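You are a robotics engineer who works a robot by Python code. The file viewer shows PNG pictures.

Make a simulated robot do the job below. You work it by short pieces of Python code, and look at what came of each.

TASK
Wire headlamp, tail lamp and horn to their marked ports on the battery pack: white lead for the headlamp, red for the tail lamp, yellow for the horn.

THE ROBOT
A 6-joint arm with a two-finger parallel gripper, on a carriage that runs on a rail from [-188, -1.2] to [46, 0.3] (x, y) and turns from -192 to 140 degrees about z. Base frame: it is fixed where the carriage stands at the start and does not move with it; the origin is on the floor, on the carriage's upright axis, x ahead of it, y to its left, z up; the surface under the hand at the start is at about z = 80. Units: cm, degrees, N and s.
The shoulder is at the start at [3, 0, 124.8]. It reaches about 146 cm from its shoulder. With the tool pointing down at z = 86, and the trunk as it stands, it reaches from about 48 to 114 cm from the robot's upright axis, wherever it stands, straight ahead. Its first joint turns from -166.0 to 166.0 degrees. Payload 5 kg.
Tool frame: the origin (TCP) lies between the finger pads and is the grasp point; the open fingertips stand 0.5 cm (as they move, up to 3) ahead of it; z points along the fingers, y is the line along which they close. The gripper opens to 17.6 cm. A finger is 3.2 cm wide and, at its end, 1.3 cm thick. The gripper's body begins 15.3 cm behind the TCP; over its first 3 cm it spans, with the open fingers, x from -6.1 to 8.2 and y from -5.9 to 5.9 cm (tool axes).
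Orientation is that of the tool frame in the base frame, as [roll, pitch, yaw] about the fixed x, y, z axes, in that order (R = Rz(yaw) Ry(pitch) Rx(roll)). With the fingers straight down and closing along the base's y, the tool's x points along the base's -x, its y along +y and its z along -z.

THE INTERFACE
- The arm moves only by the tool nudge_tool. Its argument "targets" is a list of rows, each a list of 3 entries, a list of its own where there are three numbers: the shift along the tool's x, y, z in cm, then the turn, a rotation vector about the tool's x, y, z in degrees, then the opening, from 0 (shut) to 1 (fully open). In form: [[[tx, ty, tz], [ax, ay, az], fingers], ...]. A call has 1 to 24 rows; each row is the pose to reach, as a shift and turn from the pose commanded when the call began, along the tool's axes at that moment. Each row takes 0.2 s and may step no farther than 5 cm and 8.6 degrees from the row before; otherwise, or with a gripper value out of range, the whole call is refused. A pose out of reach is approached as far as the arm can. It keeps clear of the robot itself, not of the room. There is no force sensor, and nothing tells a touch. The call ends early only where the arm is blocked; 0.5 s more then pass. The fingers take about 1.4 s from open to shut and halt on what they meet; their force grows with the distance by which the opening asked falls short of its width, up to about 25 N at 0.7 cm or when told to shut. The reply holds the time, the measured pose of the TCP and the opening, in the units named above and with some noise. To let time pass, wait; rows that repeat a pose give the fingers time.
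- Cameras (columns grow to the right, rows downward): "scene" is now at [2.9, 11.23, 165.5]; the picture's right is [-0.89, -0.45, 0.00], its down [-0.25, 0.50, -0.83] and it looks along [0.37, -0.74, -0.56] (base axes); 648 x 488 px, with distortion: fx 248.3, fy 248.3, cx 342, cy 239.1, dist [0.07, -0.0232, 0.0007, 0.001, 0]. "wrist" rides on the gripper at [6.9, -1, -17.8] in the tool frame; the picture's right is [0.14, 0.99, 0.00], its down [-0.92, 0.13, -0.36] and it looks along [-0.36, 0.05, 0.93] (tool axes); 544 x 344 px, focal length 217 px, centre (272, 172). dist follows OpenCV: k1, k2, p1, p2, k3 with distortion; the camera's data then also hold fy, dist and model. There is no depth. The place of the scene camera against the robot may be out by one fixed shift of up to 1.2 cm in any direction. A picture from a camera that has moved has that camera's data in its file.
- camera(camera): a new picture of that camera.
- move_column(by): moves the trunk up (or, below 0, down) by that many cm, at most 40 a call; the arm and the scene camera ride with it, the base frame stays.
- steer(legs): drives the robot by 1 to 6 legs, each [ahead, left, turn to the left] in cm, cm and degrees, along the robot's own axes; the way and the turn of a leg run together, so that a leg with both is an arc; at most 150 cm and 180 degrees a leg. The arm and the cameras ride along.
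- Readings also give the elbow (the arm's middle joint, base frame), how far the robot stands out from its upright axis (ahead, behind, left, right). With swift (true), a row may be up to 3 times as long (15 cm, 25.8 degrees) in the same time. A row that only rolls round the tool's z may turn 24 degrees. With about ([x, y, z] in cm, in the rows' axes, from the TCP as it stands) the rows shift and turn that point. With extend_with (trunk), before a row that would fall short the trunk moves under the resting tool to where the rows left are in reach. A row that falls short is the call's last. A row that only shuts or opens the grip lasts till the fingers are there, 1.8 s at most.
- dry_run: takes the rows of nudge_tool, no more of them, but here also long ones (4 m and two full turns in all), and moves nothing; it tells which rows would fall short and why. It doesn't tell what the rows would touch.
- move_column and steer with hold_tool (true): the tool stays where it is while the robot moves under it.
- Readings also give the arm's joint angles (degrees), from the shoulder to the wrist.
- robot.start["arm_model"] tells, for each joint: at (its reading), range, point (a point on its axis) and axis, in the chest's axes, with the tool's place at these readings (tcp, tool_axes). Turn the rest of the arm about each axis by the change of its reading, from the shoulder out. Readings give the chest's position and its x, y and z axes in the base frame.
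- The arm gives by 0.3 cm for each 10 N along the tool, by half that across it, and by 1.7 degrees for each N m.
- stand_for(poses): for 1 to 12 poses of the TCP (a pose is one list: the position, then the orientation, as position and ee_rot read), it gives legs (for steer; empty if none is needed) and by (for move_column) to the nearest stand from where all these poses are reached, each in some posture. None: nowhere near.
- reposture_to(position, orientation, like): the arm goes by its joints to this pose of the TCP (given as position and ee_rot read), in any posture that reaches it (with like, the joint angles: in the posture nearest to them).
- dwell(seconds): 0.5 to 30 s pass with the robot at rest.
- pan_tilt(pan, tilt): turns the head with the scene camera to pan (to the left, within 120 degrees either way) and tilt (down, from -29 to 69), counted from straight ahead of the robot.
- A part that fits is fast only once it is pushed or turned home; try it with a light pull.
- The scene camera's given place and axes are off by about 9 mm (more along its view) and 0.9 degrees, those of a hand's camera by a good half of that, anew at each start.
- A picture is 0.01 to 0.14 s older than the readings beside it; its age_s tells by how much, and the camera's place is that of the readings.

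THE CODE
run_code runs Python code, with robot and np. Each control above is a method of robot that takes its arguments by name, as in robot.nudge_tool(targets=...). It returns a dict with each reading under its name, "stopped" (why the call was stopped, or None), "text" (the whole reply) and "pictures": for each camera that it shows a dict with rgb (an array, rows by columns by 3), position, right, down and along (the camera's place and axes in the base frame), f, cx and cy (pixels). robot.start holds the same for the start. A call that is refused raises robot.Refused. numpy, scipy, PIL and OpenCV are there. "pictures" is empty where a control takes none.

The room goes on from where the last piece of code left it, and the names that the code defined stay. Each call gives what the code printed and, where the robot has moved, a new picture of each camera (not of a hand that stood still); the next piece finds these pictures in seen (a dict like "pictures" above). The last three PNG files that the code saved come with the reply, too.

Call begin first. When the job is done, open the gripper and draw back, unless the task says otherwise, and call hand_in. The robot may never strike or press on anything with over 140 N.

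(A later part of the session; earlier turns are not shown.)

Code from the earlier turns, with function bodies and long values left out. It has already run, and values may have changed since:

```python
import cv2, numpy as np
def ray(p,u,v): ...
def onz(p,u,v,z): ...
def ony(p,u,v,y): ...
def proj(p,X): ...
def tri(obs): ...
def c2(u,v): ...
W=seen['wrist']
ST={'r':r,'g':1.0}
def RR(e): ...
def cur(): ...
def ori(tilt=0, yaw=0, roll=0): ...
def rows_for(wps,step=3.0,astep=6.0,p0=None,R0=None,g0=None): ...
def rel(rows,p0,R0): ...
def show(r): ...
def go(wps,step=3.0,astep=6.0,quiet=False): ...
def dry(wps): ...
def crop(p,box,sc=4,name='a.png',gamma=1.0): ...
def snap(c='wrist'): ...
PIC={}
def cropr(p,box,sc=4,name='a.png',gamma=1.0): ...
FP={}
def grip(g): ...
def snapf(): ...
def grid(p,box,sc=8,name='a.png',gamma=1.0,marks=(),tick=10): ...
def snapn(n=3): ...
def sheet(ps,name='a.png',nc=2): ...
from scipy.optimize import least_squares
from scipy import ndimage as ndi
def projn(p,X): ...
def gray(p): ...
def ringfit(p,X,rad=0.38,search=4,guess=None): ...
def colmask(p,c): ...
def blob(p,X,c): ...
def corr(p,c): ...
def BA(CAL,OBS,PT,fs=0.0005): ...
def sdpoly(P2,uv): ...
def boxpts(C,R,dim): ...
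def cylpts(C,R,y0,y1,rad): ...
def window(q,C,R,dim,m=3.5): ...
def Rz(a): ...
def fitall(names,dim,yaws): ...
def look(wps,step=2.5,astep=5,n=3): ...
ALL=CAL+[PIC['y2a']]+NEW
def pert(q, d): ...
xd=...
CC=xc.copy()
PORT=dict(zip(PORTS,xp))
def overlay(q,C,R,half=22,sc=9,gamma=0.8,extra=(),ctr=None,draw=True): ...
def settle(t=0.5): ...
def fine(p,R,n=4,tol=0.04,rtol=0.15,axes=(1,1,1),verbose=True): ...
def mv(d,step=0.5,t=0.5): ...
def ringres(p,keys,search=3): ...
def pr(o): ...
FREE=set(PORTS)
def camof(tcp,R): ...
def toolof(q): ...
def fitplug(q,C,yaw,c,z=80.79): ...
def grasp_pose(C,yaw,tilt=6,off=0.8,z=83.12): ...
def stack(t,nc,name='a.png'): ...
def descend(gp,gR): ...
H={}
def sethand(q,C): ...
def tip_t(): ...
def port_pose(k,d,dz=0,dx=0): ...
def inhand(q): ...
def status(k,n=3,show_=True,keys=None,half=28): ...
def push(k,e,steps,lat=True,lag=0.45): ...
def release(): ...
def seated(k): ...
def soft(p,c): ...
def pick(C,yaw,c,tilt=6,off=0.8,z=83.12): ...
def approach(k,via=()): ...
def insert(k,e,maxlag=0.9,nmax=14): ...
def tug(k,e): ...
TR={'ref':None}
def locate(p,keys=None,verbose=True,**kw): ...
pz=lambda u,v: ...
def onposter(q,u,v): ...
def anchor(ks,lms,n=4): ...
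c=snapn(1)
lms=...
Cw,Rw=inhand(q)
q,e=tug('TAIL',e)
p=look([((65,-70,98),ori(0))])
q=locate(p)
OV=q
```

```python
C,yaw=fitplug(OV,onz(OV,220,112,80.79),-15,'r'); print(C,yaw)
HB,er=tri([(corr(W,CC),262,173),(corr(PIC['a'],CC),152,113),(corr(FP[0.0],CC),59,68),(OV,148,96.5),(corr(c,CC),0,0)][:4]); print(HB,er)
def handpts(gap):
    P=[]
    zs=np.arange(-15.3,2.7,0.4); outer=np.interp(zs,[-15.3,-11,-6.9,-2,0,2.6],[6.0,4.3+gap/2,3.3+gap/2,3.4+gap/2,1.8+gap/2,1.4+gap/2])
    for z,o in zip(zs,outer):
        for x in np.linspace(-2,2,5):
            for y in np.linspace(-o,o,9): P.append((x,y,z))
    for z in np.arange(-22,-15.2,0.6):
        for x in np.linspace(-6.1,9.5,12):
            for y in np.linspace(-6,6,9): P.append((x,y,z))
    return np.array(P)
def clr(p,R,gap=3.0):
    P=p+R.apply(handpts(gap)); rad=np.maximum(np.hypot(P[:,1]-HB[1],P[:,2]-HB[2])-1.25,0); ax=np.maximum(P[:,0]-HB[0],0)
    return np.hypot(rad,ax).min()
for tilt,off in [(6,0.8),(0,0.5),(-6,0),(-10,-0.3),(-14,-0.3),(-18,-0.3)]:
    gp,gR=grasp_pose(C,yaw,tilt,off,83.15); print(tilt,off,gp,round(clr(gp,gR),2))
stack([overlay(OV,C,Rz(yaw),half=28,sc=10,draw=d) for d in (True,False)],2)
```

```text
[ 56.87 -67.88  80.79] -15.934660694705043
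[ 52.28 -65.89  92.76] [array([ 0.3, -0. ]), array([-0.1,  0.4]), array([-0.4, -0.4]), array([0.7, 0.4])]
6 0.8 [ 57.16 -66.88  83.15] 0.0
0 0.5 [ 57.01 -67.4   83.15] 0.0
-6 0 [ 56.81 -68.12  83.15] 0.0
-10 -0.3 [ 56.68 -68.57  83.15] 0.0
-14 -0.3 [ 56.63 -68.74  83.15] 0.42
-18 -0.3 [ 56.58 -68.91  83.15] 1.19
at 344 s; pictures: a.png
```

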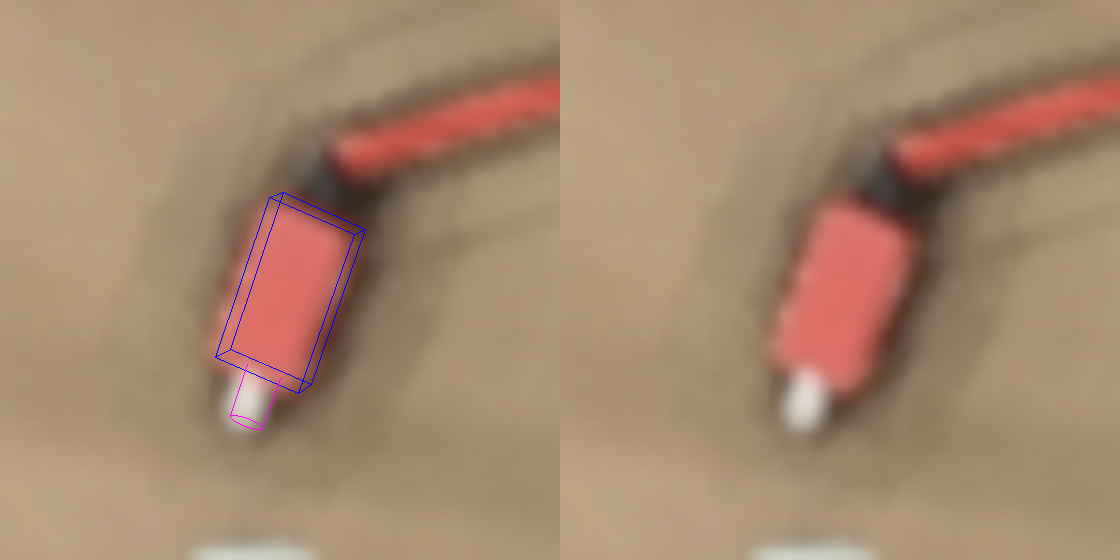

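```python
gp,gR=grasp_pose(C,-12,-22,0.1,83.38); zt=gR.apply([0,0,1])
wps=[((61,-72.5,95),gR),(gp-zt*7+[1,0,0],gR),(gp-zt*2,gR),(gp,gR)]
rows=rows_for(wps,1,3,*ST['cmd'])
print([round(clr(p_,R_),1) for p_,R_,g in rows])
allp=np.vstack([p_+R_.apply(handpts(3.0)) for p_,R_,g in rows]); print('min x',allp[:,0].min(),'min y below z93',allp[allp[:,2]<93.5][:,1].min(),'min y',allp[:,1].min())
dry(wps)
grip(0.17)
p=look(wps[:3],step=1.2,astep=4)
q=locate(p); C,yaw=fitplug(q,C,yaw,'r'); print(C,yaw, 'in tool',q['Rt'].inv().apply(C-q['t']))
stack([overlay(q,C,Rz(yaw),half=28,sc=10,draw=d) for d in (True,False)],2)
```

```text
[np.float64(9.6), np.float64(9.2), np.float64(8.8), np.float64(8.4), np.float64(8.0), np.float64(7.7), np.float64(7.3), np.float64(7.0), np.float64(6.8), np.float64(5.9), np.float64(5.1), np.float64(4.4), np.float64(3.6), np.float64(3.0), np.float64(2.5), np.float64(2.2), np.float64(2.0), np.float64(2.0), np.float64(2.0), np.float64(2.0), np.float64(2.0), np.float64(2.0), np.float64(2.0), np.float64(2.0)]
min x 47.76407511204717 min y below z93 -76.12256609040445 min y -87.34095028040112
every row is in reach
t 345.2 pos [65.04, -69.81, 98.1] rot [-179.9, 0.0, 90.5] gap 3.06 j [71.7, 30.3, 0.0, 103.4, 0.0, 46.2, 17.5] stopped None
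t 349.2 pos [56.62, -69.61, 85.31] rot [179.7, -22.1, 78.2] gap 3.06 j [81.6, 45.2, 0.0, 95.0, 8.7, 60.9, 14.2] stopped None
 err [ 0.1  -0.07  0.08] [ 0.04 -0.29  0.09]
loc d [0. 0. 0. 0. 0. 0.]  tcp [ 56.54 -69.63  85.32]
[ 56.77 -68.09  80.79] -18.082977464218835 in tool [-0.25 -0.11  4.78]
at 350 s; pictures: scene, wrist, a.png
```

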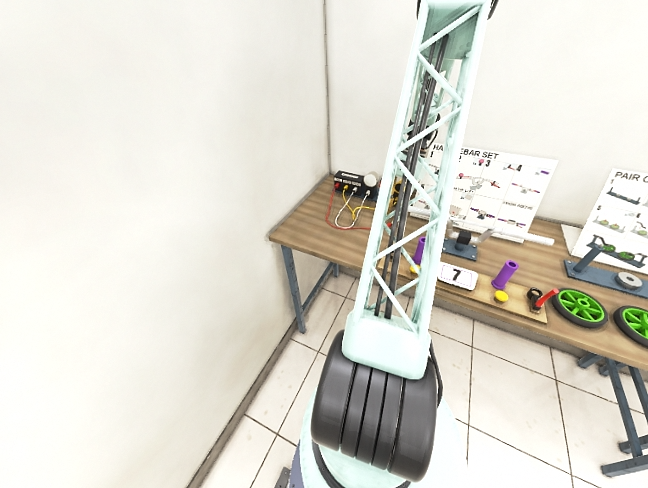

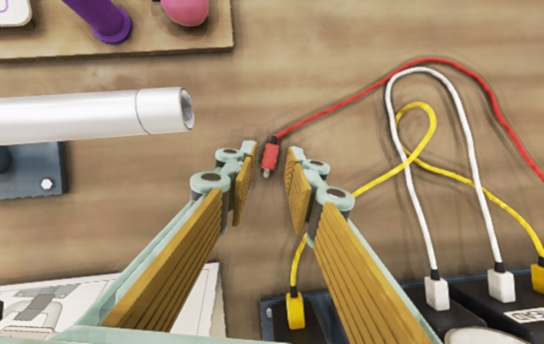

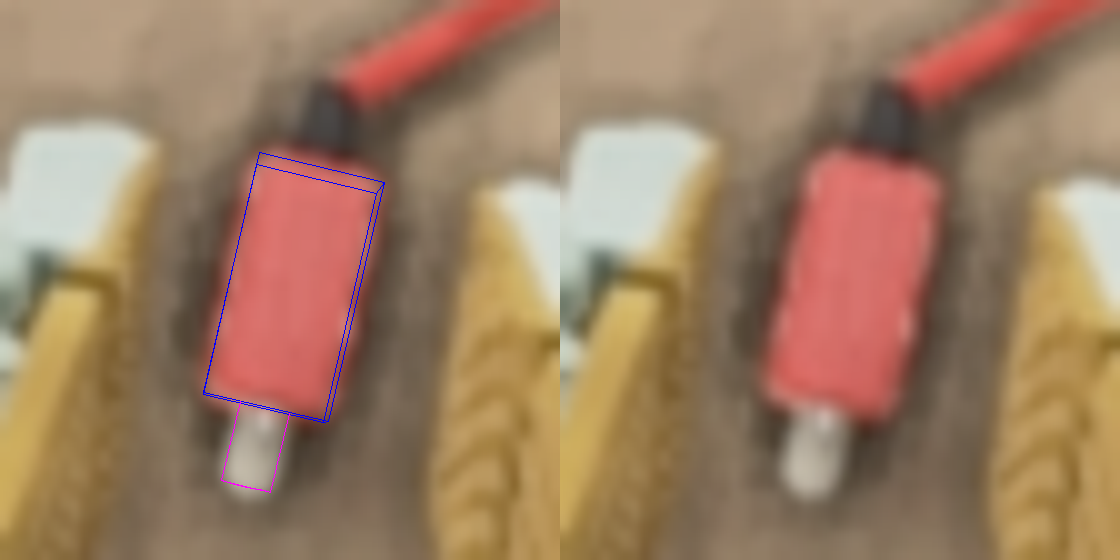

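```python
gp,gR=grasp_pose(C+[0.05,0.05,0],-12,-22,0.1,83.38); print(clr(gp,gR))
go([(gp-zt*0.4,gR)],step=0.6,quiet=True); m,_=settle(0.8); print(m,gp)
m,_=mv((gp-m)*[0.5,0.8,0.9],t=0.8); print(m,ST['cmd'][0])
grip(0.0); settle(0.6); a=snapn(2)
assert 1.1<ST['r']['finger_gap']<1.6
gp2,gR2=grasp_pose(np.array([62.5,-64.0,80.79]),-30,-22,0.1,83.45)
wps=[(gp-zt*1.2,gR),(gp+[4,-0.3,1.3],gR),(gp2+[0,0,1.2],gR2)]
print([round(float(clr(p_,R_,1.4)),1) for p_,R_,g in rows_for(wps,1,3,*ST['cmd'])])
b=look(wps,step=0.8,astep=3)
sheet([a,b])
```

```text
2.1126608639928968
[ 56.72 -69.21  83.88] [ 56.62 -68.96  83.38]
[ 56.65 -69.07  83.51] [ 56.55 -68.91  83.3 ]
t 354.0 pos [56.65, -69.07, 83.5] rot [179.8, -22.0, 78.2] gap 1.33 j [81.5, 46.1, 0.0, 96.2, 8.8, 58.8, 14.0] stopped None
[2.3, 2.3, 2.5, 2.8, 3.3, 3.9, 4.6, 4.2, 4.1, 3.8, 3.4, 2.9, 2.5]
t 358.0 pos [62.09, -64.94, 84.88] rot [179.9, -22.2, 60.1] gap 1.33 j [79.6, 42.1, 0.0, 103.6, 17.7, 53.0, 26.9] stopped None
 err [ 0.08 -0.1   0.23] [ 0.13 -0.18  0.06]
at 359 s; pictures: scene, wrist, a.png
```

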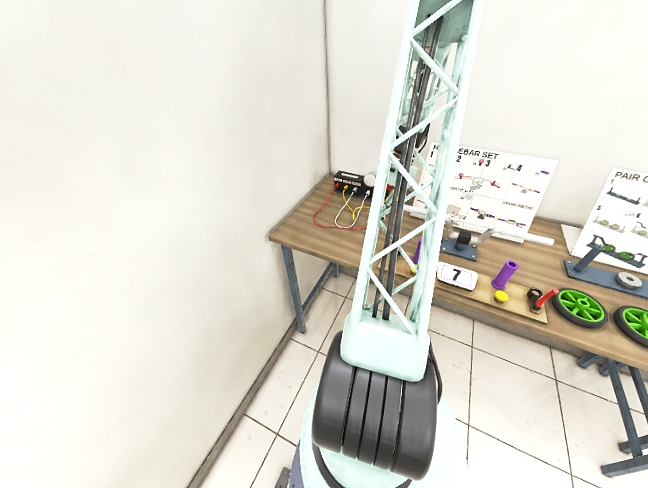

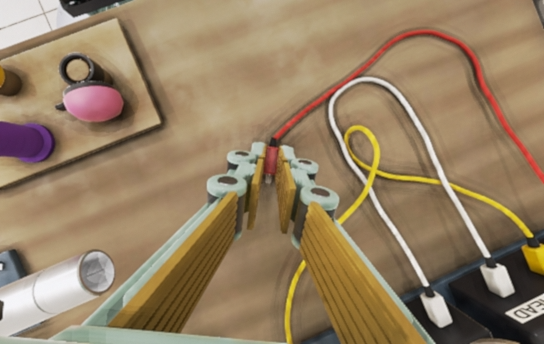

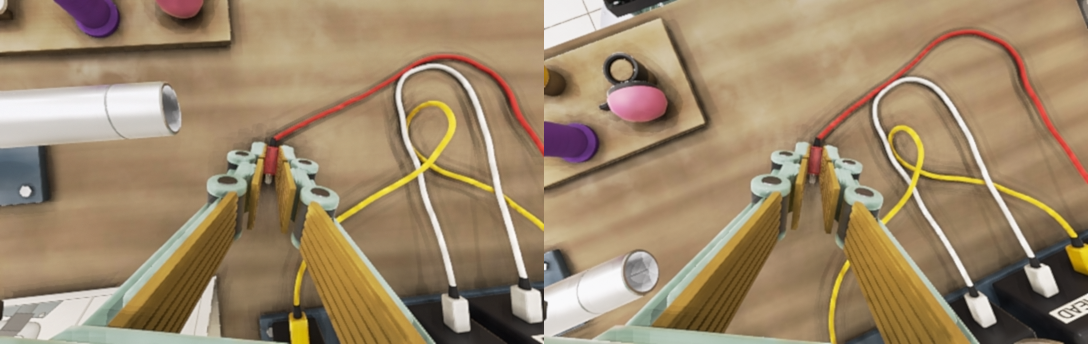

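```python
go([(gp2-[0,0,0.15],gR2)],step=0.4); m,_=settle(0.8); print(m)
grip(0.17); settle(0.8)
z2=gR2.apply([0,0,1]); C=np.array([62.5,-64.0,80.79])
gp,gR=grasp_pose(C,-30,6,0.8,83.12)
wps=[(gp2-z2*2.5+[0.3,0,0],gR2),(gp+[0,0,3],gR),(gp+[0,0,1.8],gR)]
cl=[round(float(clr(p_,R_)),1) for p_,R_,g in rows_for(wps,1,3,*ST['cmd'])]; print(cl); assert min(cl)>1.5
p=look(wps,step=1.0,astep=4)
q=locate(p); C,yaw=fitplug(q,C,-30,'r'); print(C,yaw, 'in tool',q['Rt'].inv().apply(C-q['t']))
stack([overlay(q,C,Rz(yaw),half=28,sc=10,draw=d) for d in (True,False)],2)
```

```text
t 360.1 pos [62.0, -64.99, 83.4] rot [179.9, -22.2, 60.1] gap 1.33 j [79.6, 43.1, 0.0, 103.7, 18.0, 51.9, 26.4] stopped None
 err [-0.01 -0.15  0.1 ] [ 0.13 -0.18  0.06]
[ 61.99 -64.99  83.43]
t 361.5 pos [61.99, -64.99, 83.42] rot [179.9, -22.1, 60.1] gap 2.99 j [79.6, 43.1, 0.0, 103.8, 18.0, 51.8, 26.4] stopped None
[1.7, 2.0, 2.3, 2.5, 2.8, 3.2, 3.6, 4.1, 4.6, 5.1, 5.6, 6.1, 6.5, 6.6, 6.6]
t 365.2 pos [63.05, -63.26, 85.05] rot [179.9, 5.9, 60.0] gap 2.99 j [69.2, 33.6, 0.0, 120.2, -11.7, 22.8, 61.0] stopped None
 err [ 0.03 -0.16  0.13] [ 0.04 -0.14  0.01]
loc d [0. 0. 0. 0. 0. 0.]  tcp [ 63.01 -63.27  85.25]
[ 62.53 -64.01  80.79] -30.472926588484338 in tool [-0.42 -0.05  4.53]
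at 366 s; pictures: scene, wrist, a.png
```

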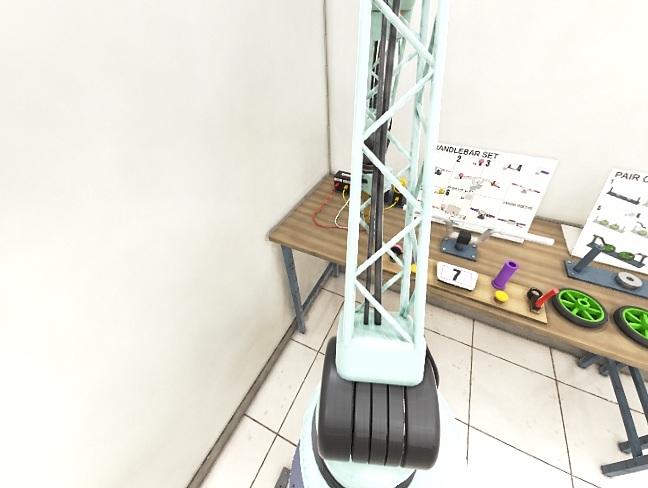

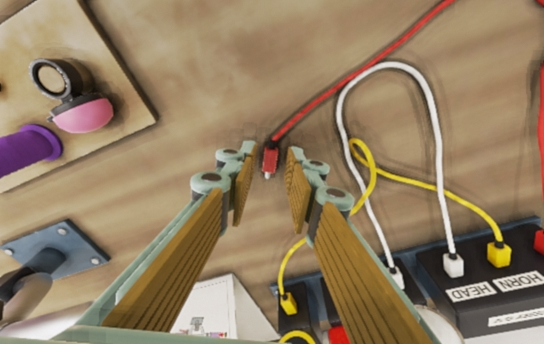

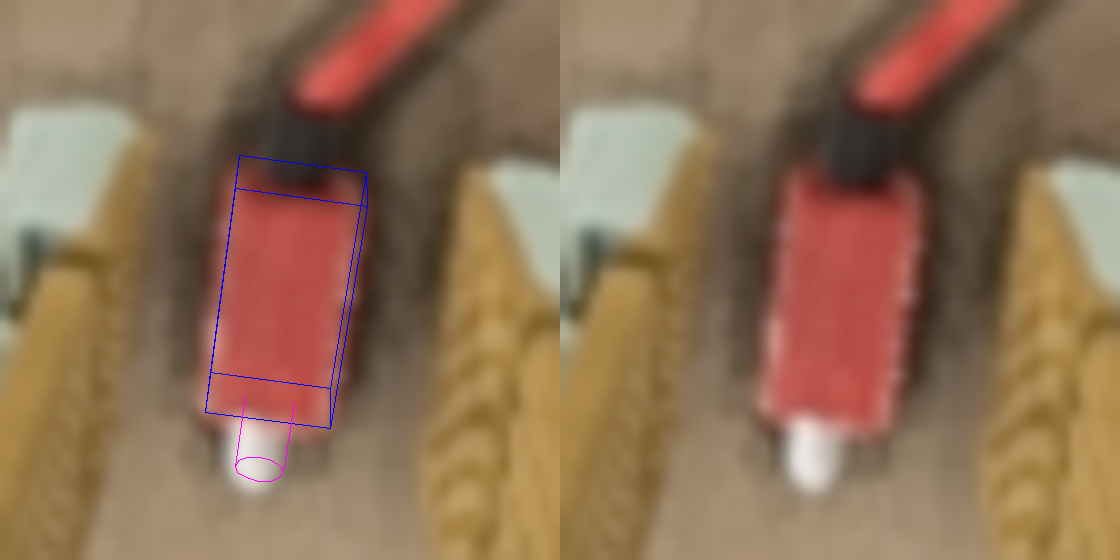

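```python
C=C+Rz(-30).apply([-0.03,-0.08,0])
gp,gR=grasp_pose(C,-30.5,6,0.75,83.0)
go([(gp+[0,0,0.35],gR)],step=0.6,quiet=True); m,_=settle(0.8); print(m,gp)
m,_=mv((gp-m)*[0.7,0.7,0]+[0,0,-0.3],t=0.8); print(m,ST['cmd'][0])
for i in range(2):
    m,_=mv((0,0,-0.15),t=0.6); q0=locate(snapn(2),verbose=False); print(m,ST['cmd'][0],q0['t'],ST['r']['finger_gap'])
C0,y0=fitplug(q0,C,-30,'r'); print(C0,y0)
grip(0.0); settle(0.8); q1=locate(snapn(3))
sethand(q0,C0); H['C'][1]=-0.04
stack([overlay(q,*inhand(q),half=28,sc=10,draw=d) for d in (True,False) for q in (q0,q1)],2)
```

```text
[ 62.98 -63.35  83.52] [ 62.96 -63.22  83.  ]
[ 62.92 -63.14  83.34] [ 62.94 -63.12  83.05]
[ 63.01 -63.11  83.18] [ 62.94 -63.12  82.9 ] [ 62.93 -63.1   83.09] 2.99
[ 62.88 -63.21  83.04] [ 62.94 -63.12  82.75] [ 62.93 -63.11  83.03] 2.99
[ 62.57 -63.74  80.79] -24.83737916487235
t 372.8 pos [63.04, -63.26, 83.02] rot [179.9, 5.8, 59.8] gap 1.29 j [69.4, 35.4, 0.0, 120.6, -12.5, 20.8, 62.0] stopped None
loc d [0. 0. 0. 0. 0. 0.]  tcp [ 62.91 -63.18  83.02]
hand [-0.49  0.    2.31] [ 0.99  0.   -0.1 ]
at 374 s; pictures: scene, wrist, a.png
```

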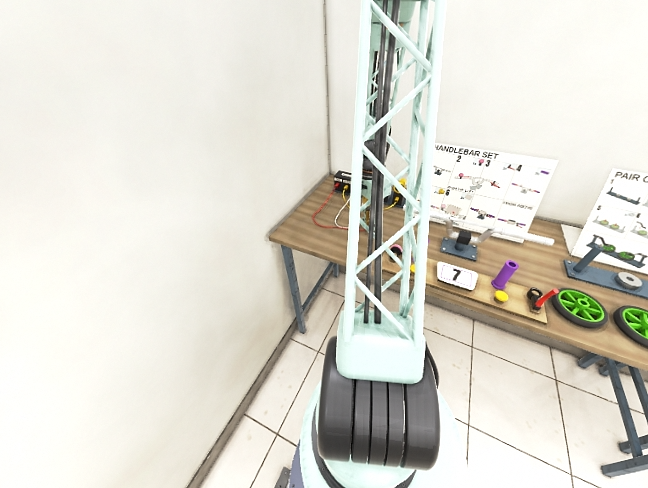

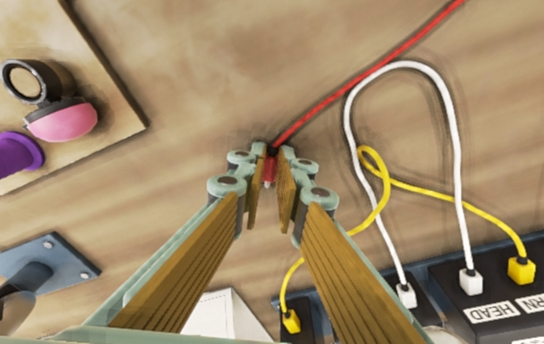

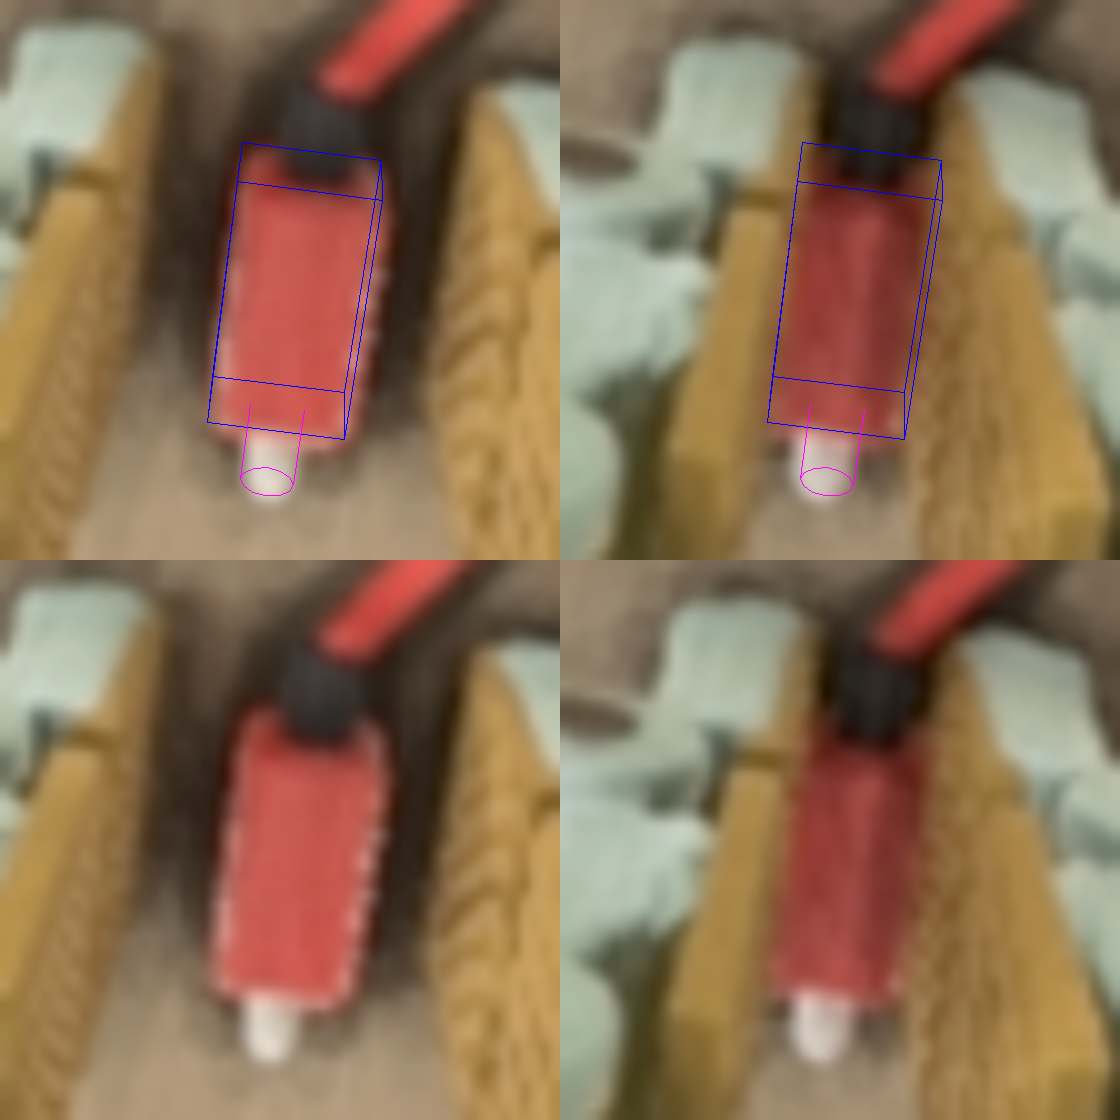

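```python
mv((0,0,0.12)); grip(0.15); settle(0.5)
mv((0,0,0.35)); mv(Rz(-30).apply([0,0.3,0])); m,_=mv((0,0,-0.42),t=1.0)
q0=locate(snapn(3)); C0,y0=fitplug(q0,C0,-30,'r'); print(C0,y0,m,ST['cmd'][0], q0['Rt'].inv().apply(C0-q0['t']))
grip(0.0); settle(0.8); q1=locate(snapn(3))
sethand(q0,C0); H['C'][1]=-0.04; H['C']=H['C']+H['R'].apply([0,-0.08,0])
stack([overlay(q,*inhand(q),half=28,sc=10,draw=d) for d in (True,False) for q in (q0,q1)],2)
```

```text
t 375.0 pos [63.01, -63.27, 83.12] rot [179.9, 5.8, 59.8] gap 2.59 j [69.4, 35.3, 0.0, 120.6, -12.4, 20.9, 62.0] stopped None
loc d [0. 0. 0. 0. 0. 0.]  tcp [ 63.13 -62.94  83.08]
[ 62.53 -63.78  80.79] -28.203736352070216 [ 63.04 -62.84  83.08] [ 63.09 -62.86  82.8 ] [-0.79 -0.09  2.38]
t 380.2 pos [63.21, -62.79, 82.94] rot [179.6, 5.9, 59.6] gap 1.3 j [69.2, 35.2, 0.0, 121.2, -12.7, 20.0, 62.5] stopped None
loc d [0. 0. 0. 0. 0. 0.]  tcp [ 62.98 -62.78  82.89]
hand [-0.79 -0.09  2.38] [ 0.99  0.   -0.1 ]
at 381 s; pictures: scene, wrist, a.png
```

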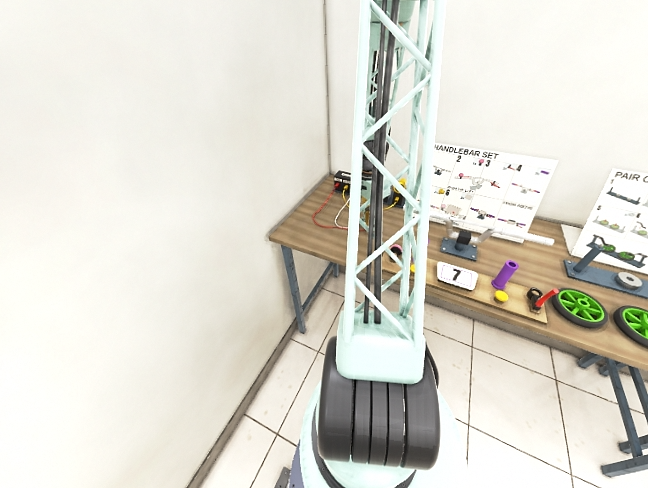

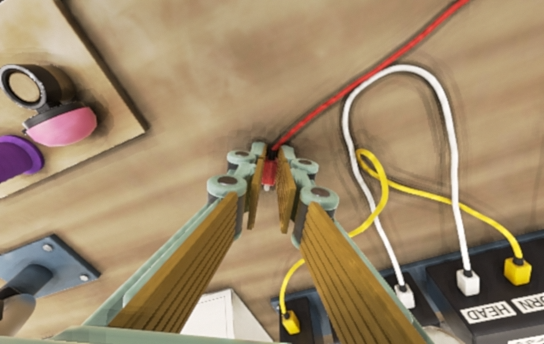

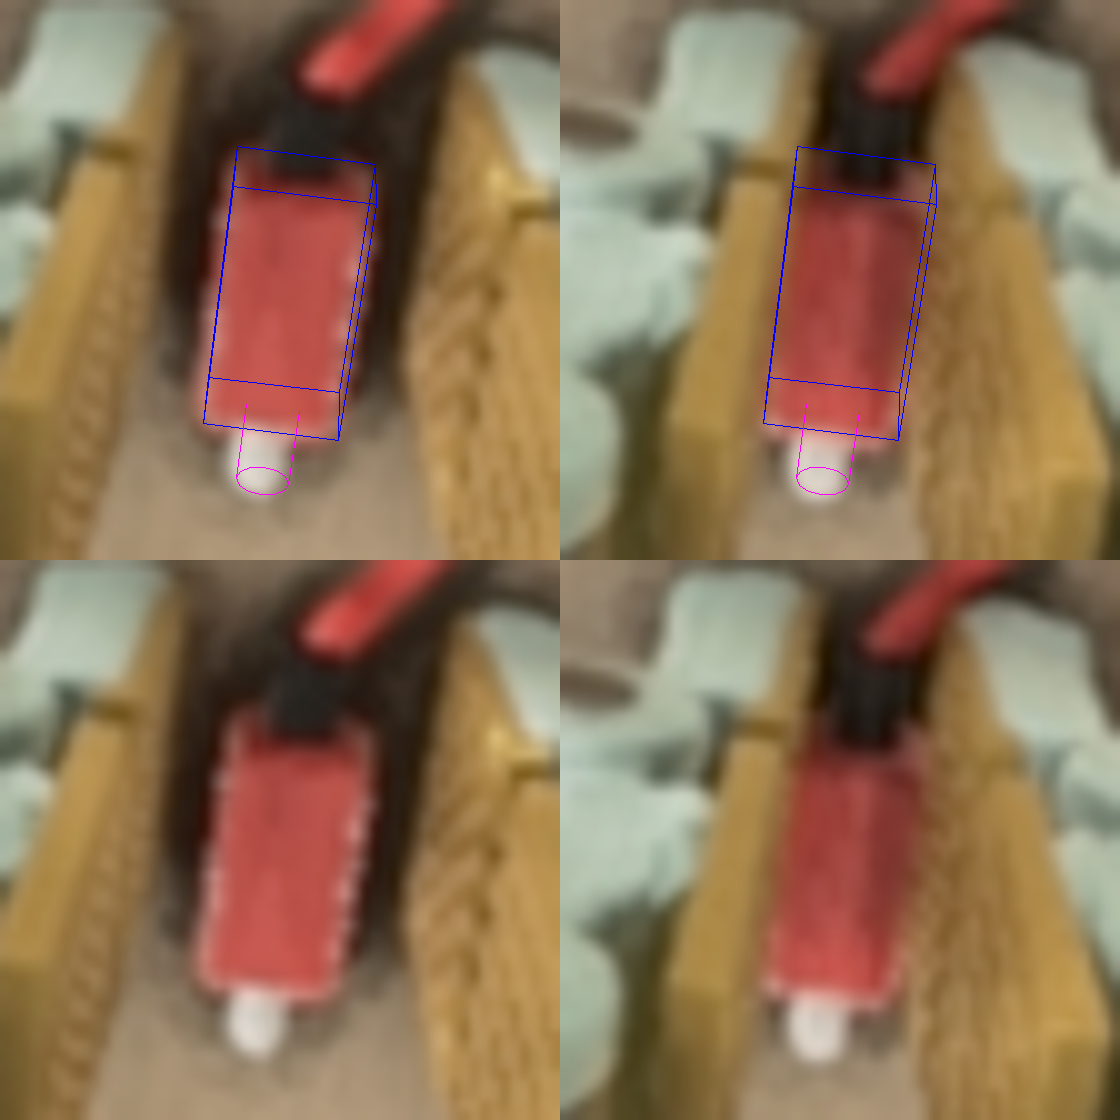

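```python
H['C']=np.array([-0.88,-0.04,2.31])
tp,tR=port_pose('tail',2.0); print(tp)
pc,Rc=ST['cmd']
wps=[(pc+[0,0,4],Rc),((63.8,-66,92),tR),((64.2,-72,92),tR)]
print(min(float(clr(p_,R_,1.4)) for p_,R_,g in rows_for(wps,1,3,*ST['cmd'])))
a=look(wps,step=1.0,astep=4,n=1)
b=look([((64.2,-77,91),tR),(tp+[0,0.3,1.5],tR)],step=0.8,n=1)
go([(tp+[0,-0.4,-0.1],tR)],step=0.5); settle(1)
q,e=status('tail',half=30)
sheet([a,b],'b.png')
```

```text
[ 64.22 -78.07  86.76]
6.695588536836358
t 385.3 pos [64.14, -72.15, 92.28] rot [179.8, 5.7, 90.3] gap 1.3 j [72.1, 32.9, 0.0, 107.9, -2.8, 33.6, 19.5] stopped None
 err [-0.06 -0.15  0.28] [ 0.06 -0.2   0.32]
t 388.9 pos [64.23, -77.81, 88.48] rot [179.8, 5.9, 90.4] gap 1.3 j [73.3, 38.7, 0.0, 101.4, -2.5, 34.2, 18.1] stopped None
 err [ 0.01 -0.04  0.22] [-0.14 -0.2   0.42]
t 391.0 pos [64.41, -78.46, 86.84] rot [179.8, 5.8, 90.4] gap 1.3 j [73.3, 40.1, 0.0, 100.8, -2.6, 33.5, 18.1] stopped None
 err [0.19 0.01 0.18] [-0.04 -0.2   0.42]
loc d [0. 0. 0. 0. 0. 0.]  tcp [ 64.42 -78.46  86.93]
tip-port [0.23 1.6  0.18] rot [-0.16 -0.14  0.36] gap 1.3 meas-cmd [0.19 0.03 0.22]
at 392 s; pictures: scene, wrist, a.png, b.png
```

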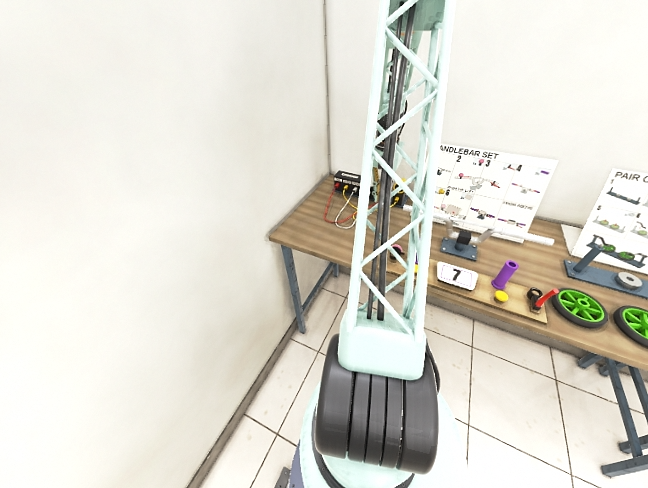

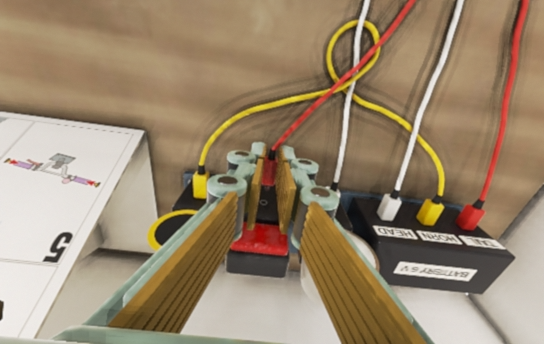

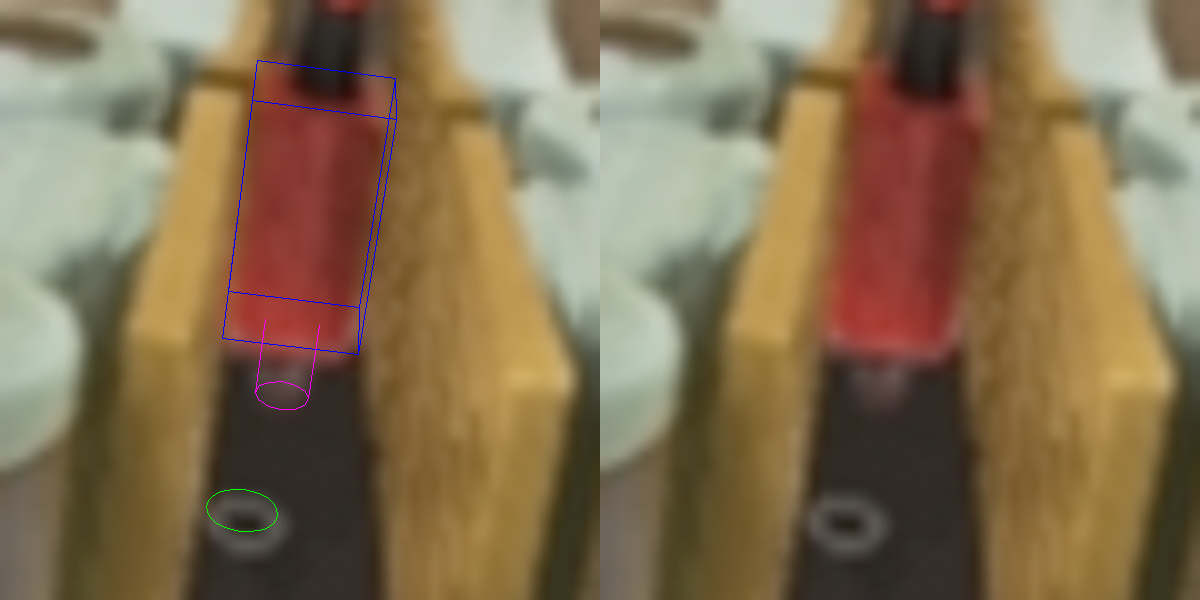

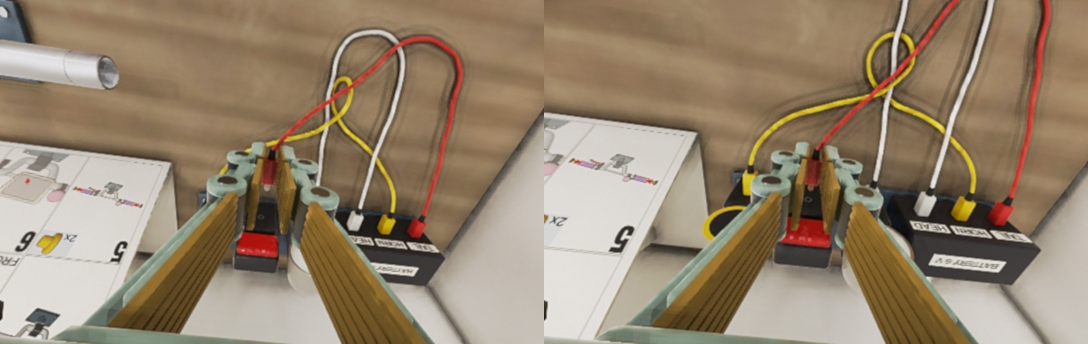

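```python
QA=[pert(corr(p_,CC),d_) for p_,d_ in zip(ALL,xd)]
def labelobs(q,k,refs=(4,8,3)):
    X0=PORT[k]+[0,0,2.1]
    g=np.array([[x_,0,z_] for x_ in np.arange(-2.2,2.21,0.1) for z_ in np.arange(-0.9,0.91,0.1)])+X0
    out=[]
    for i in refs:
        if i==8 and k=='TAIL': continue
        u=projn(QA[i],g); T=ndi.map_coordinates(gray(QA[i]),[u[:,1],u[:,0]],order=1); T=(T-T.mean())/T.std()
        u=projn(q,g); G=gray(q)
        def sc(o):
            V=ndi.map_coordinates(G,[u[:,1]+o[1],u[:,0]+o[0]],order=1); return -np.mean(T*(V-V.mean())/V.std())
        gr=[(a_,b_) for a_ in np.arange(-3,3.1,.5) for b_ in np.arange(-3,3.1,.5)]; o=min(gr,key=sc)
        from scipy.optimize import minimize
        r_=minimize(sc,o,method='Nelder-Mead',options=dict(initial_simplex=np.array(o)+np.array([[0,0],[.3,0],[0,.3]]))); out.append((r_.x,-r_.fun))
    print(k,[(o.round(2).tolist(),round(s_,2)) for o,s_ in out])
    good=[o for o,s_ in out if s_>0.75]
    return X0,projn(q,X0)[0]+np.mean(good,0)
def anchor2(lms):
    p=snapn(4); q=corr(p,CC)
    uv,S=ringfit(q,PORT['tail'],search=2.5); print('ring',uv,S)
    ob=[(PORT['tail'],uv,0.15)]+[labelobs(q,k)+(0.25,) for k in('HEAD','HORN','TAIL')]
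    f=lambda d: np.concatenate([d[:3]/0.1,d[3:]/0.12]+[(projn(pert(q,d),X)[0]-u)/s_ for X,u,s_ in ob])
    d=least_squares(f,np.zeros(6)).x; qq=pert(q,d); qq['t'],qq['Rt']=toolof(qq); qq['ob']=[('tail',uv,S)]
    print('anchor',d,[projn(qq,X)[0]-u for X,u,s_ in ob])
    X=np.array([onz(qq,u,v,val) if ax=='z' else ony(qq,u,v,val) for u,v,ax,val in lms])
    TR['ref']=(qq,np.array([l[:2] for l in lms],np.float32),X)
    return qq,qq['t']+qq['Rt'].apply(tip_t())-PORT['tail']
H['C']=H['C']+H['R'].apply([0,-0.05,0])
lms=[(395,196,'z',84.6),(437,201,'z',84.6),(478,205,'z',84.6),(380,230,'y',-83.35),(418,235,'y',-83.35),(462,240,'y',-83.35),(402,267,'z',87.9),(468,274,'z',87.9),(201,173,'z',84.6),onposter(q,60,247),onposter(q,60,163),onposter(q,140,134),onposter(q,92,183)]
q,e=anchor2(lms); print(e)
Cw,Rw=inhand(q)
stack([overlay(q,Cw,Rw,half=30,sc=10,extra=[PORT['tail']] if d else [],draw=d,ctr=(269,182),gamma=0.6) for d in (True,False)],2)
```

```text
ring [263.26 201.96] 12.20738206856055
HEAD [([0.35, 1.05], np.float64(0.98)), ([0.6, 1.17], np.float64(0.98)), ([0.74, 1.22], np.float64(0.98))]
HORN [([0.46, 1.03], np.float64(0.98)), ([0.58, 1.14], np.float64(0.97)), ([0.58, 1.13], np.float64(0.97))]
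TAIL [([0.14, 0.85], np.float64(0.96)), ([0.35, 0.99], np.float64(0.95))]
anchor [-0.07  0.12 -0.06  0.02 -0.08 -0.05] [array([ 0.  , -0.07]), array([-0.06,  0.04]), array([-0.1 , -0.01]), array([0.12, 0.07])]
[0.16 1.67 0.13]
at 392 s; pictures: a.png
```

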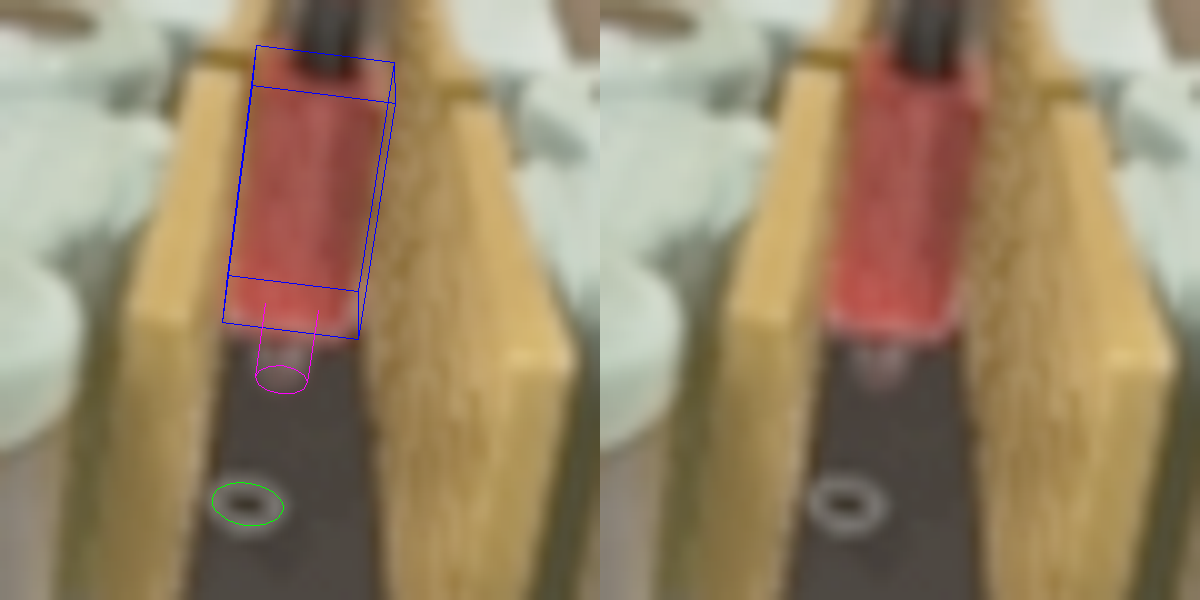

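```python
for d_ in (0.95,0.5):
    mv((-0.8*(e[0]-0.03),-(e[1]-d_),-0.8*(e[2]-0.0)),step=0.2,t=1.0)
    q=locate(snapn(3)); e=q['t']+q['Rt'].apply(tip_t())-PORT['tail']; print(e,q['ob'])
assert abs(e[0])<0.2 and abs(e[2])<0.2
q,e,lag=insert('tail',e-[0.02,0,0.0])
```

```text
[-0.   0.9 -0. ] [('13 lm rms 0.12',)]
[0.02 0.57 0.01] [('13 lm rms 0.15',)]
cmd d 0.37 lag 0.02 tip-port [-0.01  0.38  0.01] rot [-0.08 -0.21  0.25] gap 1.28 meas-cmd [ 0.03 -0.03  0.18] ['13 lm rms 0.18']
cmd d 0.17 lag -0.04 tip-port [0.06 0.12 0.  ] rot [-0.09 -0.21  0.26] gap 1.28 meas-cmd [ 0.21 -0.02  0.14] ['13 lm rms 0.20']
cmd d -0.03 lag -0.00 tip-port [ 0.02 -0.04  0.08] rot [-0.1  -0.17  0.23] gap 1.28 meas-cmd [ 0.21 -0.01  0.32] ['13 lm rms 0.23']
cmd d -0.23 lag 0.02 tip-port [ 0.03 -0.21  0.08] rot [-0.05 -0.15  0.27] gap 1.28 meas-cmd [0.13 0.14 0.21] ['13 lm rms 0.26']
cmd d -0.43 lag 0.09 tip-port [ 0.03 -0.35  0.08] rot [ 0.03 -0.16  0.27] gap 1.28 meas-cmd [0.23 0.1  0.27] ['13 lm rms 0.29']
cmd d -0.63 lag 0.19 tip-port [ 0.02 -0.44  0.08] rot [ 0.25 -0.13  0.21] gap 1.28 meas-cmd [0.13 0.21 0.37] ['13 lm rms 0.33']
cmd d -0.83 lag 0.15 tip-port [ 0.02 -0.68  0.08] rot [ 0.19 -0.16  0.28] gap 1.28 meas-cmd [0.24 0.17 0.24] ['13 lm rms 0.34']
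cmd d -1.03 lag 0.24 tip-port [ 0.02 -0.79  0.08] rot [ 0.39 -0.23  0.34] gap 1.28 meas-cmd [0.05 0.18 0.36] ['13 lm rms 0.36']
cmd d -1.23 lag 0.33 tip-port [ 0.02 -0.9   0.08] rot [ 0.44 -0.2   0.34] gap 1.28 meas-cmd [0.18 0.37 0.33] ['13 lm rms 0.39']
cmd d -1.43 lag 0.53 tip-port [ 0.02 -0.9   0.08] rot [ 0.57 -0.19  0.38] gap 1.28 meas-cmd [0.17 0.56 0.34] ['13 lm rms 0.40']
cmd d -1.63 lag 0.72 tip-port [ 0.01 -0.91  0.06] rot [ 0.93 -0.22  0.4 ] gap 1.28 meas-cmd [0.17 0.74 0.34] ['13 lm rms 0.42']
bottomed
at 409 s; pictures: scene, wrist, a.png
```

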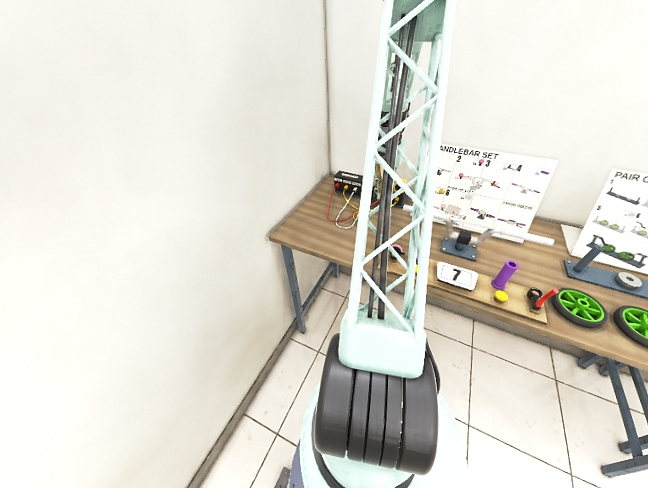

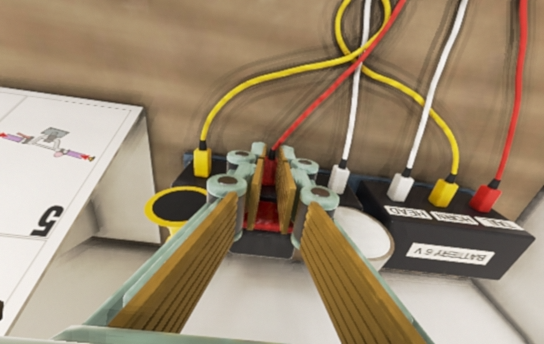

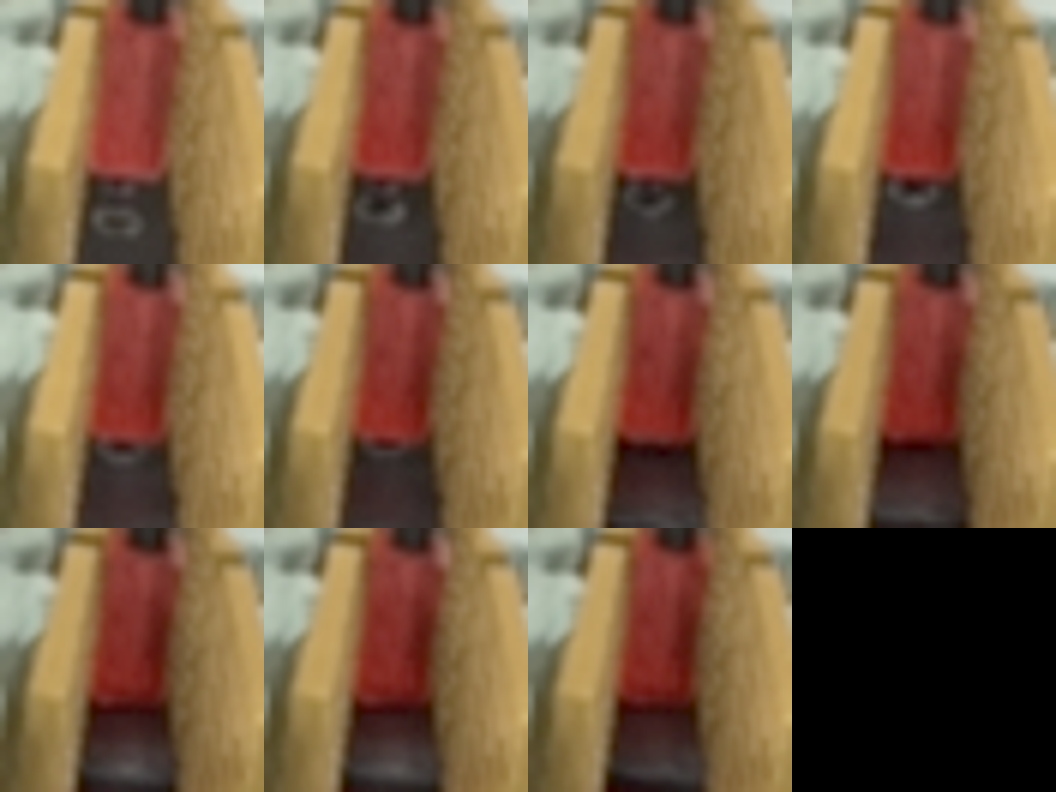

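```python
q,e=tug('tail',e)
assert e[1]<-0.8
release(); FREE.discard('tail'); TR['ref']=None
go([((66,-77,97),ori(4)),((70,-76,98),ori(0))]); grip(0.9)
settle(5)
I1=corr(look([((80,-79,97),ori(-12))],n=4),CC)
I2=corr(look([((69,-79,97),ori(-12))],n=4),CC)
stack([overlay(I,seated(k),Rz(0),half=20,sc=9,draw=False,gamma=0.6) for I,k in [(I2,'horn'),(I2,'tail'),(I2,'head'),(I1,'HEAD'),(I1,'HORN'),(I1,'TAIL')]],3)
sheet([I1,I2],'b.png')
```

```text
cmd d -0.17 tip-port [ 0.01 -0.9   0.06] rot [ 0.24 -0.22  0.28] gap 1.28 meas-cmd [0.18 0.03 0.3 ] ['13 lm rms 0.38']
cmd d 0.03 tip-port [ 0.01 -0.9   0.07] rot [-0.24 -0.25  0.32] gap 1.28 meas-cmd [ 0.17 -0.14  0.28] ['13 lm rms 0.35']
cmd d -0.72 tip-port [ 0.01 -0.91  0.06] rot [ 0.66 -0.23  0.37] gap 1.28 meas-cmd [0.17 0.56 0.32] ['13 lm rms 0.41']
cmd d -0.37 tip-port [ 0.01 -0.91  0.06] rot [ 0.42 -0.27  0.36] gap 1.28 meas-cmd [0.17 0.22 0.31] ['13 lm rms 0.39']
t 415.7 pos [64.15, -81.19, 86.84] rot [179.6, 5.7, 90.4] gap 3.01 j [74.1, 41.8, 0.0, 97.0, -2.1, 35.6, 16.8] stopped None
t 417.7 pos [64.38, -79.87, 90.9] rot [179.6, 5.8, 90.4] gap 3.01 j [73.8, 38.5, 0.0, 98.1, -2.1, 37.8, 17.0] stopped None
 err [ 0.27 -0.29  0.36] [-0.04 -0.4   0.44]
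t 419.9 pos [70.06, -76.06, 98.49] rot [-179.9, 0.2, 90.3] gap 3.01 j [69.5, 35.4, 0.0, 92.7, -0.2, 51.8, 19.9] stopped None
 err [ 0.06 -0.06  0.49] [-0.2  0.1  0.3]
t 421.3 pos [70.12, -76.02, 98.37] rot [180.0, 0.1, 90.3] gap 15.88 j [69.6, 35.5, 0.0, 92.7, 0.0, 51.7, 19.6] stopped None
t 427.7 pos [80.18, -78.94, 97.29] rot [-179.7, -12.0, 90.4] gap 15.88 j [65.7, 46.9, 0.0, 71.1, 4.7, 73.2, 21.7] stopped None
 err [0.18 0.06 0.29] [-0.    0.29  0.46]
t 430.1 pos [69.06, -78.99, 97.29] rot [179.4, -11.9, 90.4] gap 15.88 j [72.6, 43.4, 0.0, 78.8, 4.1, 69.2, 14.9] stopped None
 err [0.06 0.01 0.29] [-0.1  -0.59  0.28]
at 431 s; pictures: scene, wrist, a.png, b.png
```

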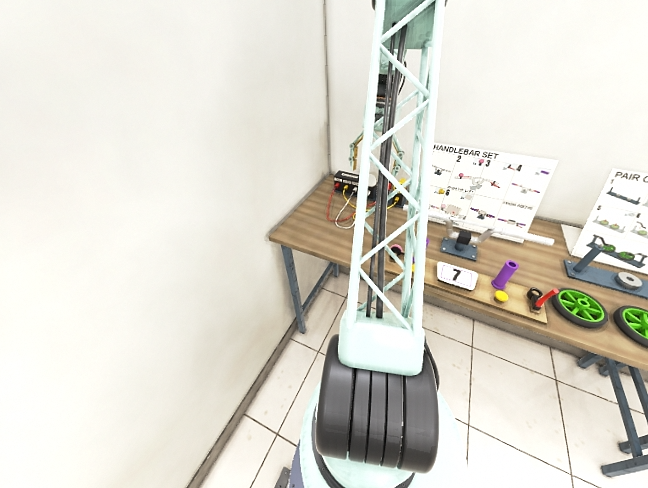

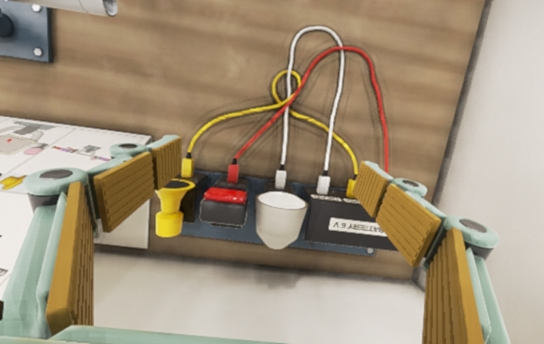

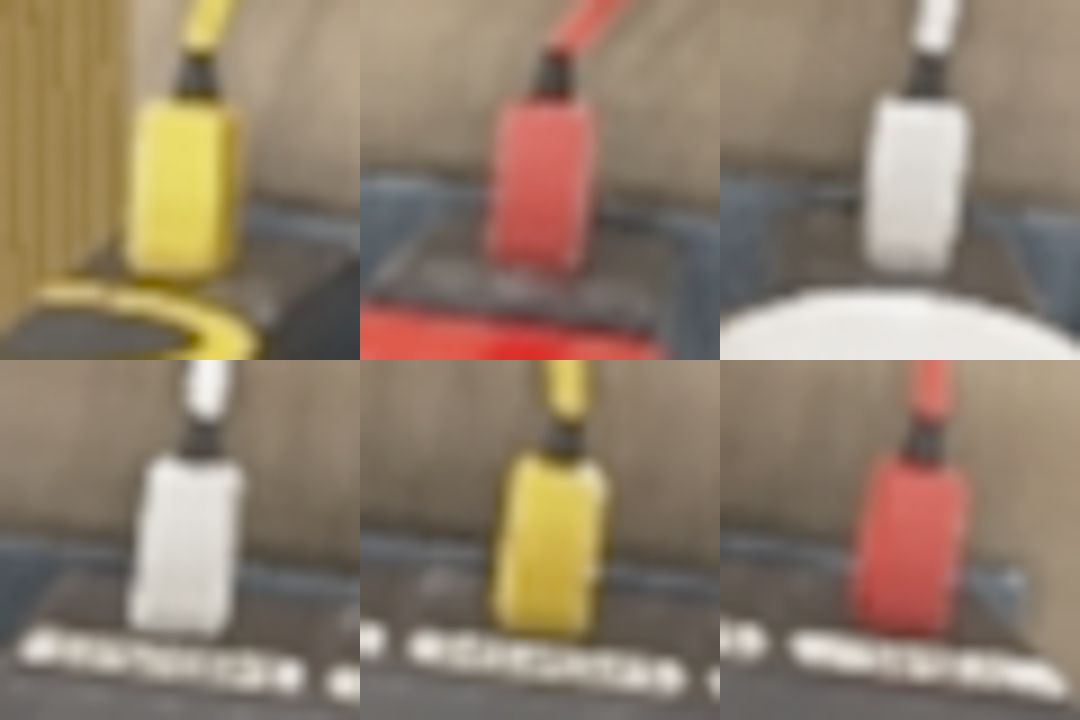

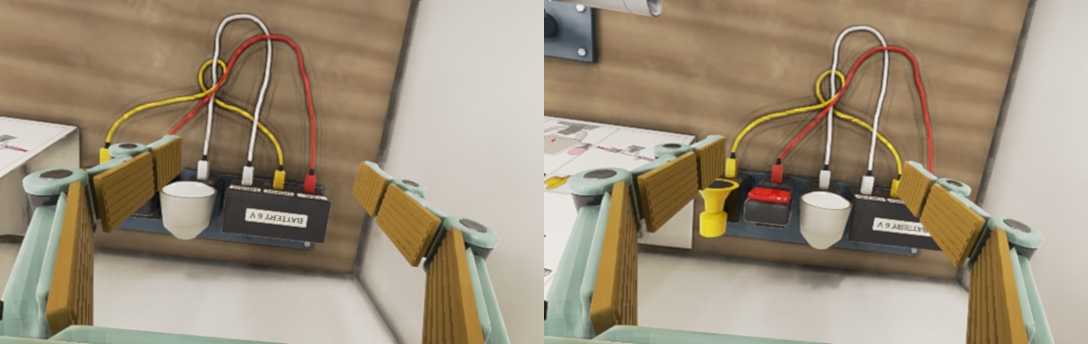

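```python
go([((73,-72,102),ori(0))]); grip(1.0)
F1=look([((74,-71,99),ori(20))],n=3)
F=look([((72,-66,112),ori(0))],n=3)
settle(3)
cropr(F1,(130,20,400,230),4,'a.png',gamma=0.75)
sheet([PIC['a'],F],'b.png')
```

```text
t 432.5 pos [73.12, -71.93, 102.22] rot [179.8, 0.2, 90.2] gap 15.88 j [66.6, 31.6, 0.0, 94.9, 0.1, 53.3, 22.7] stopped None
 err [0.12 0.07 0.22] [-0.2 -0.2  0.2]
t 433.2 pos [73.15, -71.94, 102.21] rot [179.8, 0.2, 90.2] gap 17.59 j [66.6, 31.6, 0.0, 94.9, 0.0, 53.3, 22.7] stopped None
t 434.5 pos [73.97, -70.97, 99.12] rot [179.7, 20.0, 90.2] gap 17.59 j [61.9, 26.7, 0.0, 112.0, -21.3, 24.9, 45.7] stopped None
 err [-0.03  0.03  0.12] [ 0.   -0.28  0.3 ]
t 437.1 pos [71.88, -66.02, 112.24] rot [179.7, 0.4, 90.3] gap 17.59 j [65.6, 22.7, 0.0, 97.2, 0.2, 59.6, 23.6] stopped None
 err [-0.12 -0.02  0.24] [-0.4 -0.3  0.3]
at 441 s; pictures: scene, wrist, a.png, b.png
```

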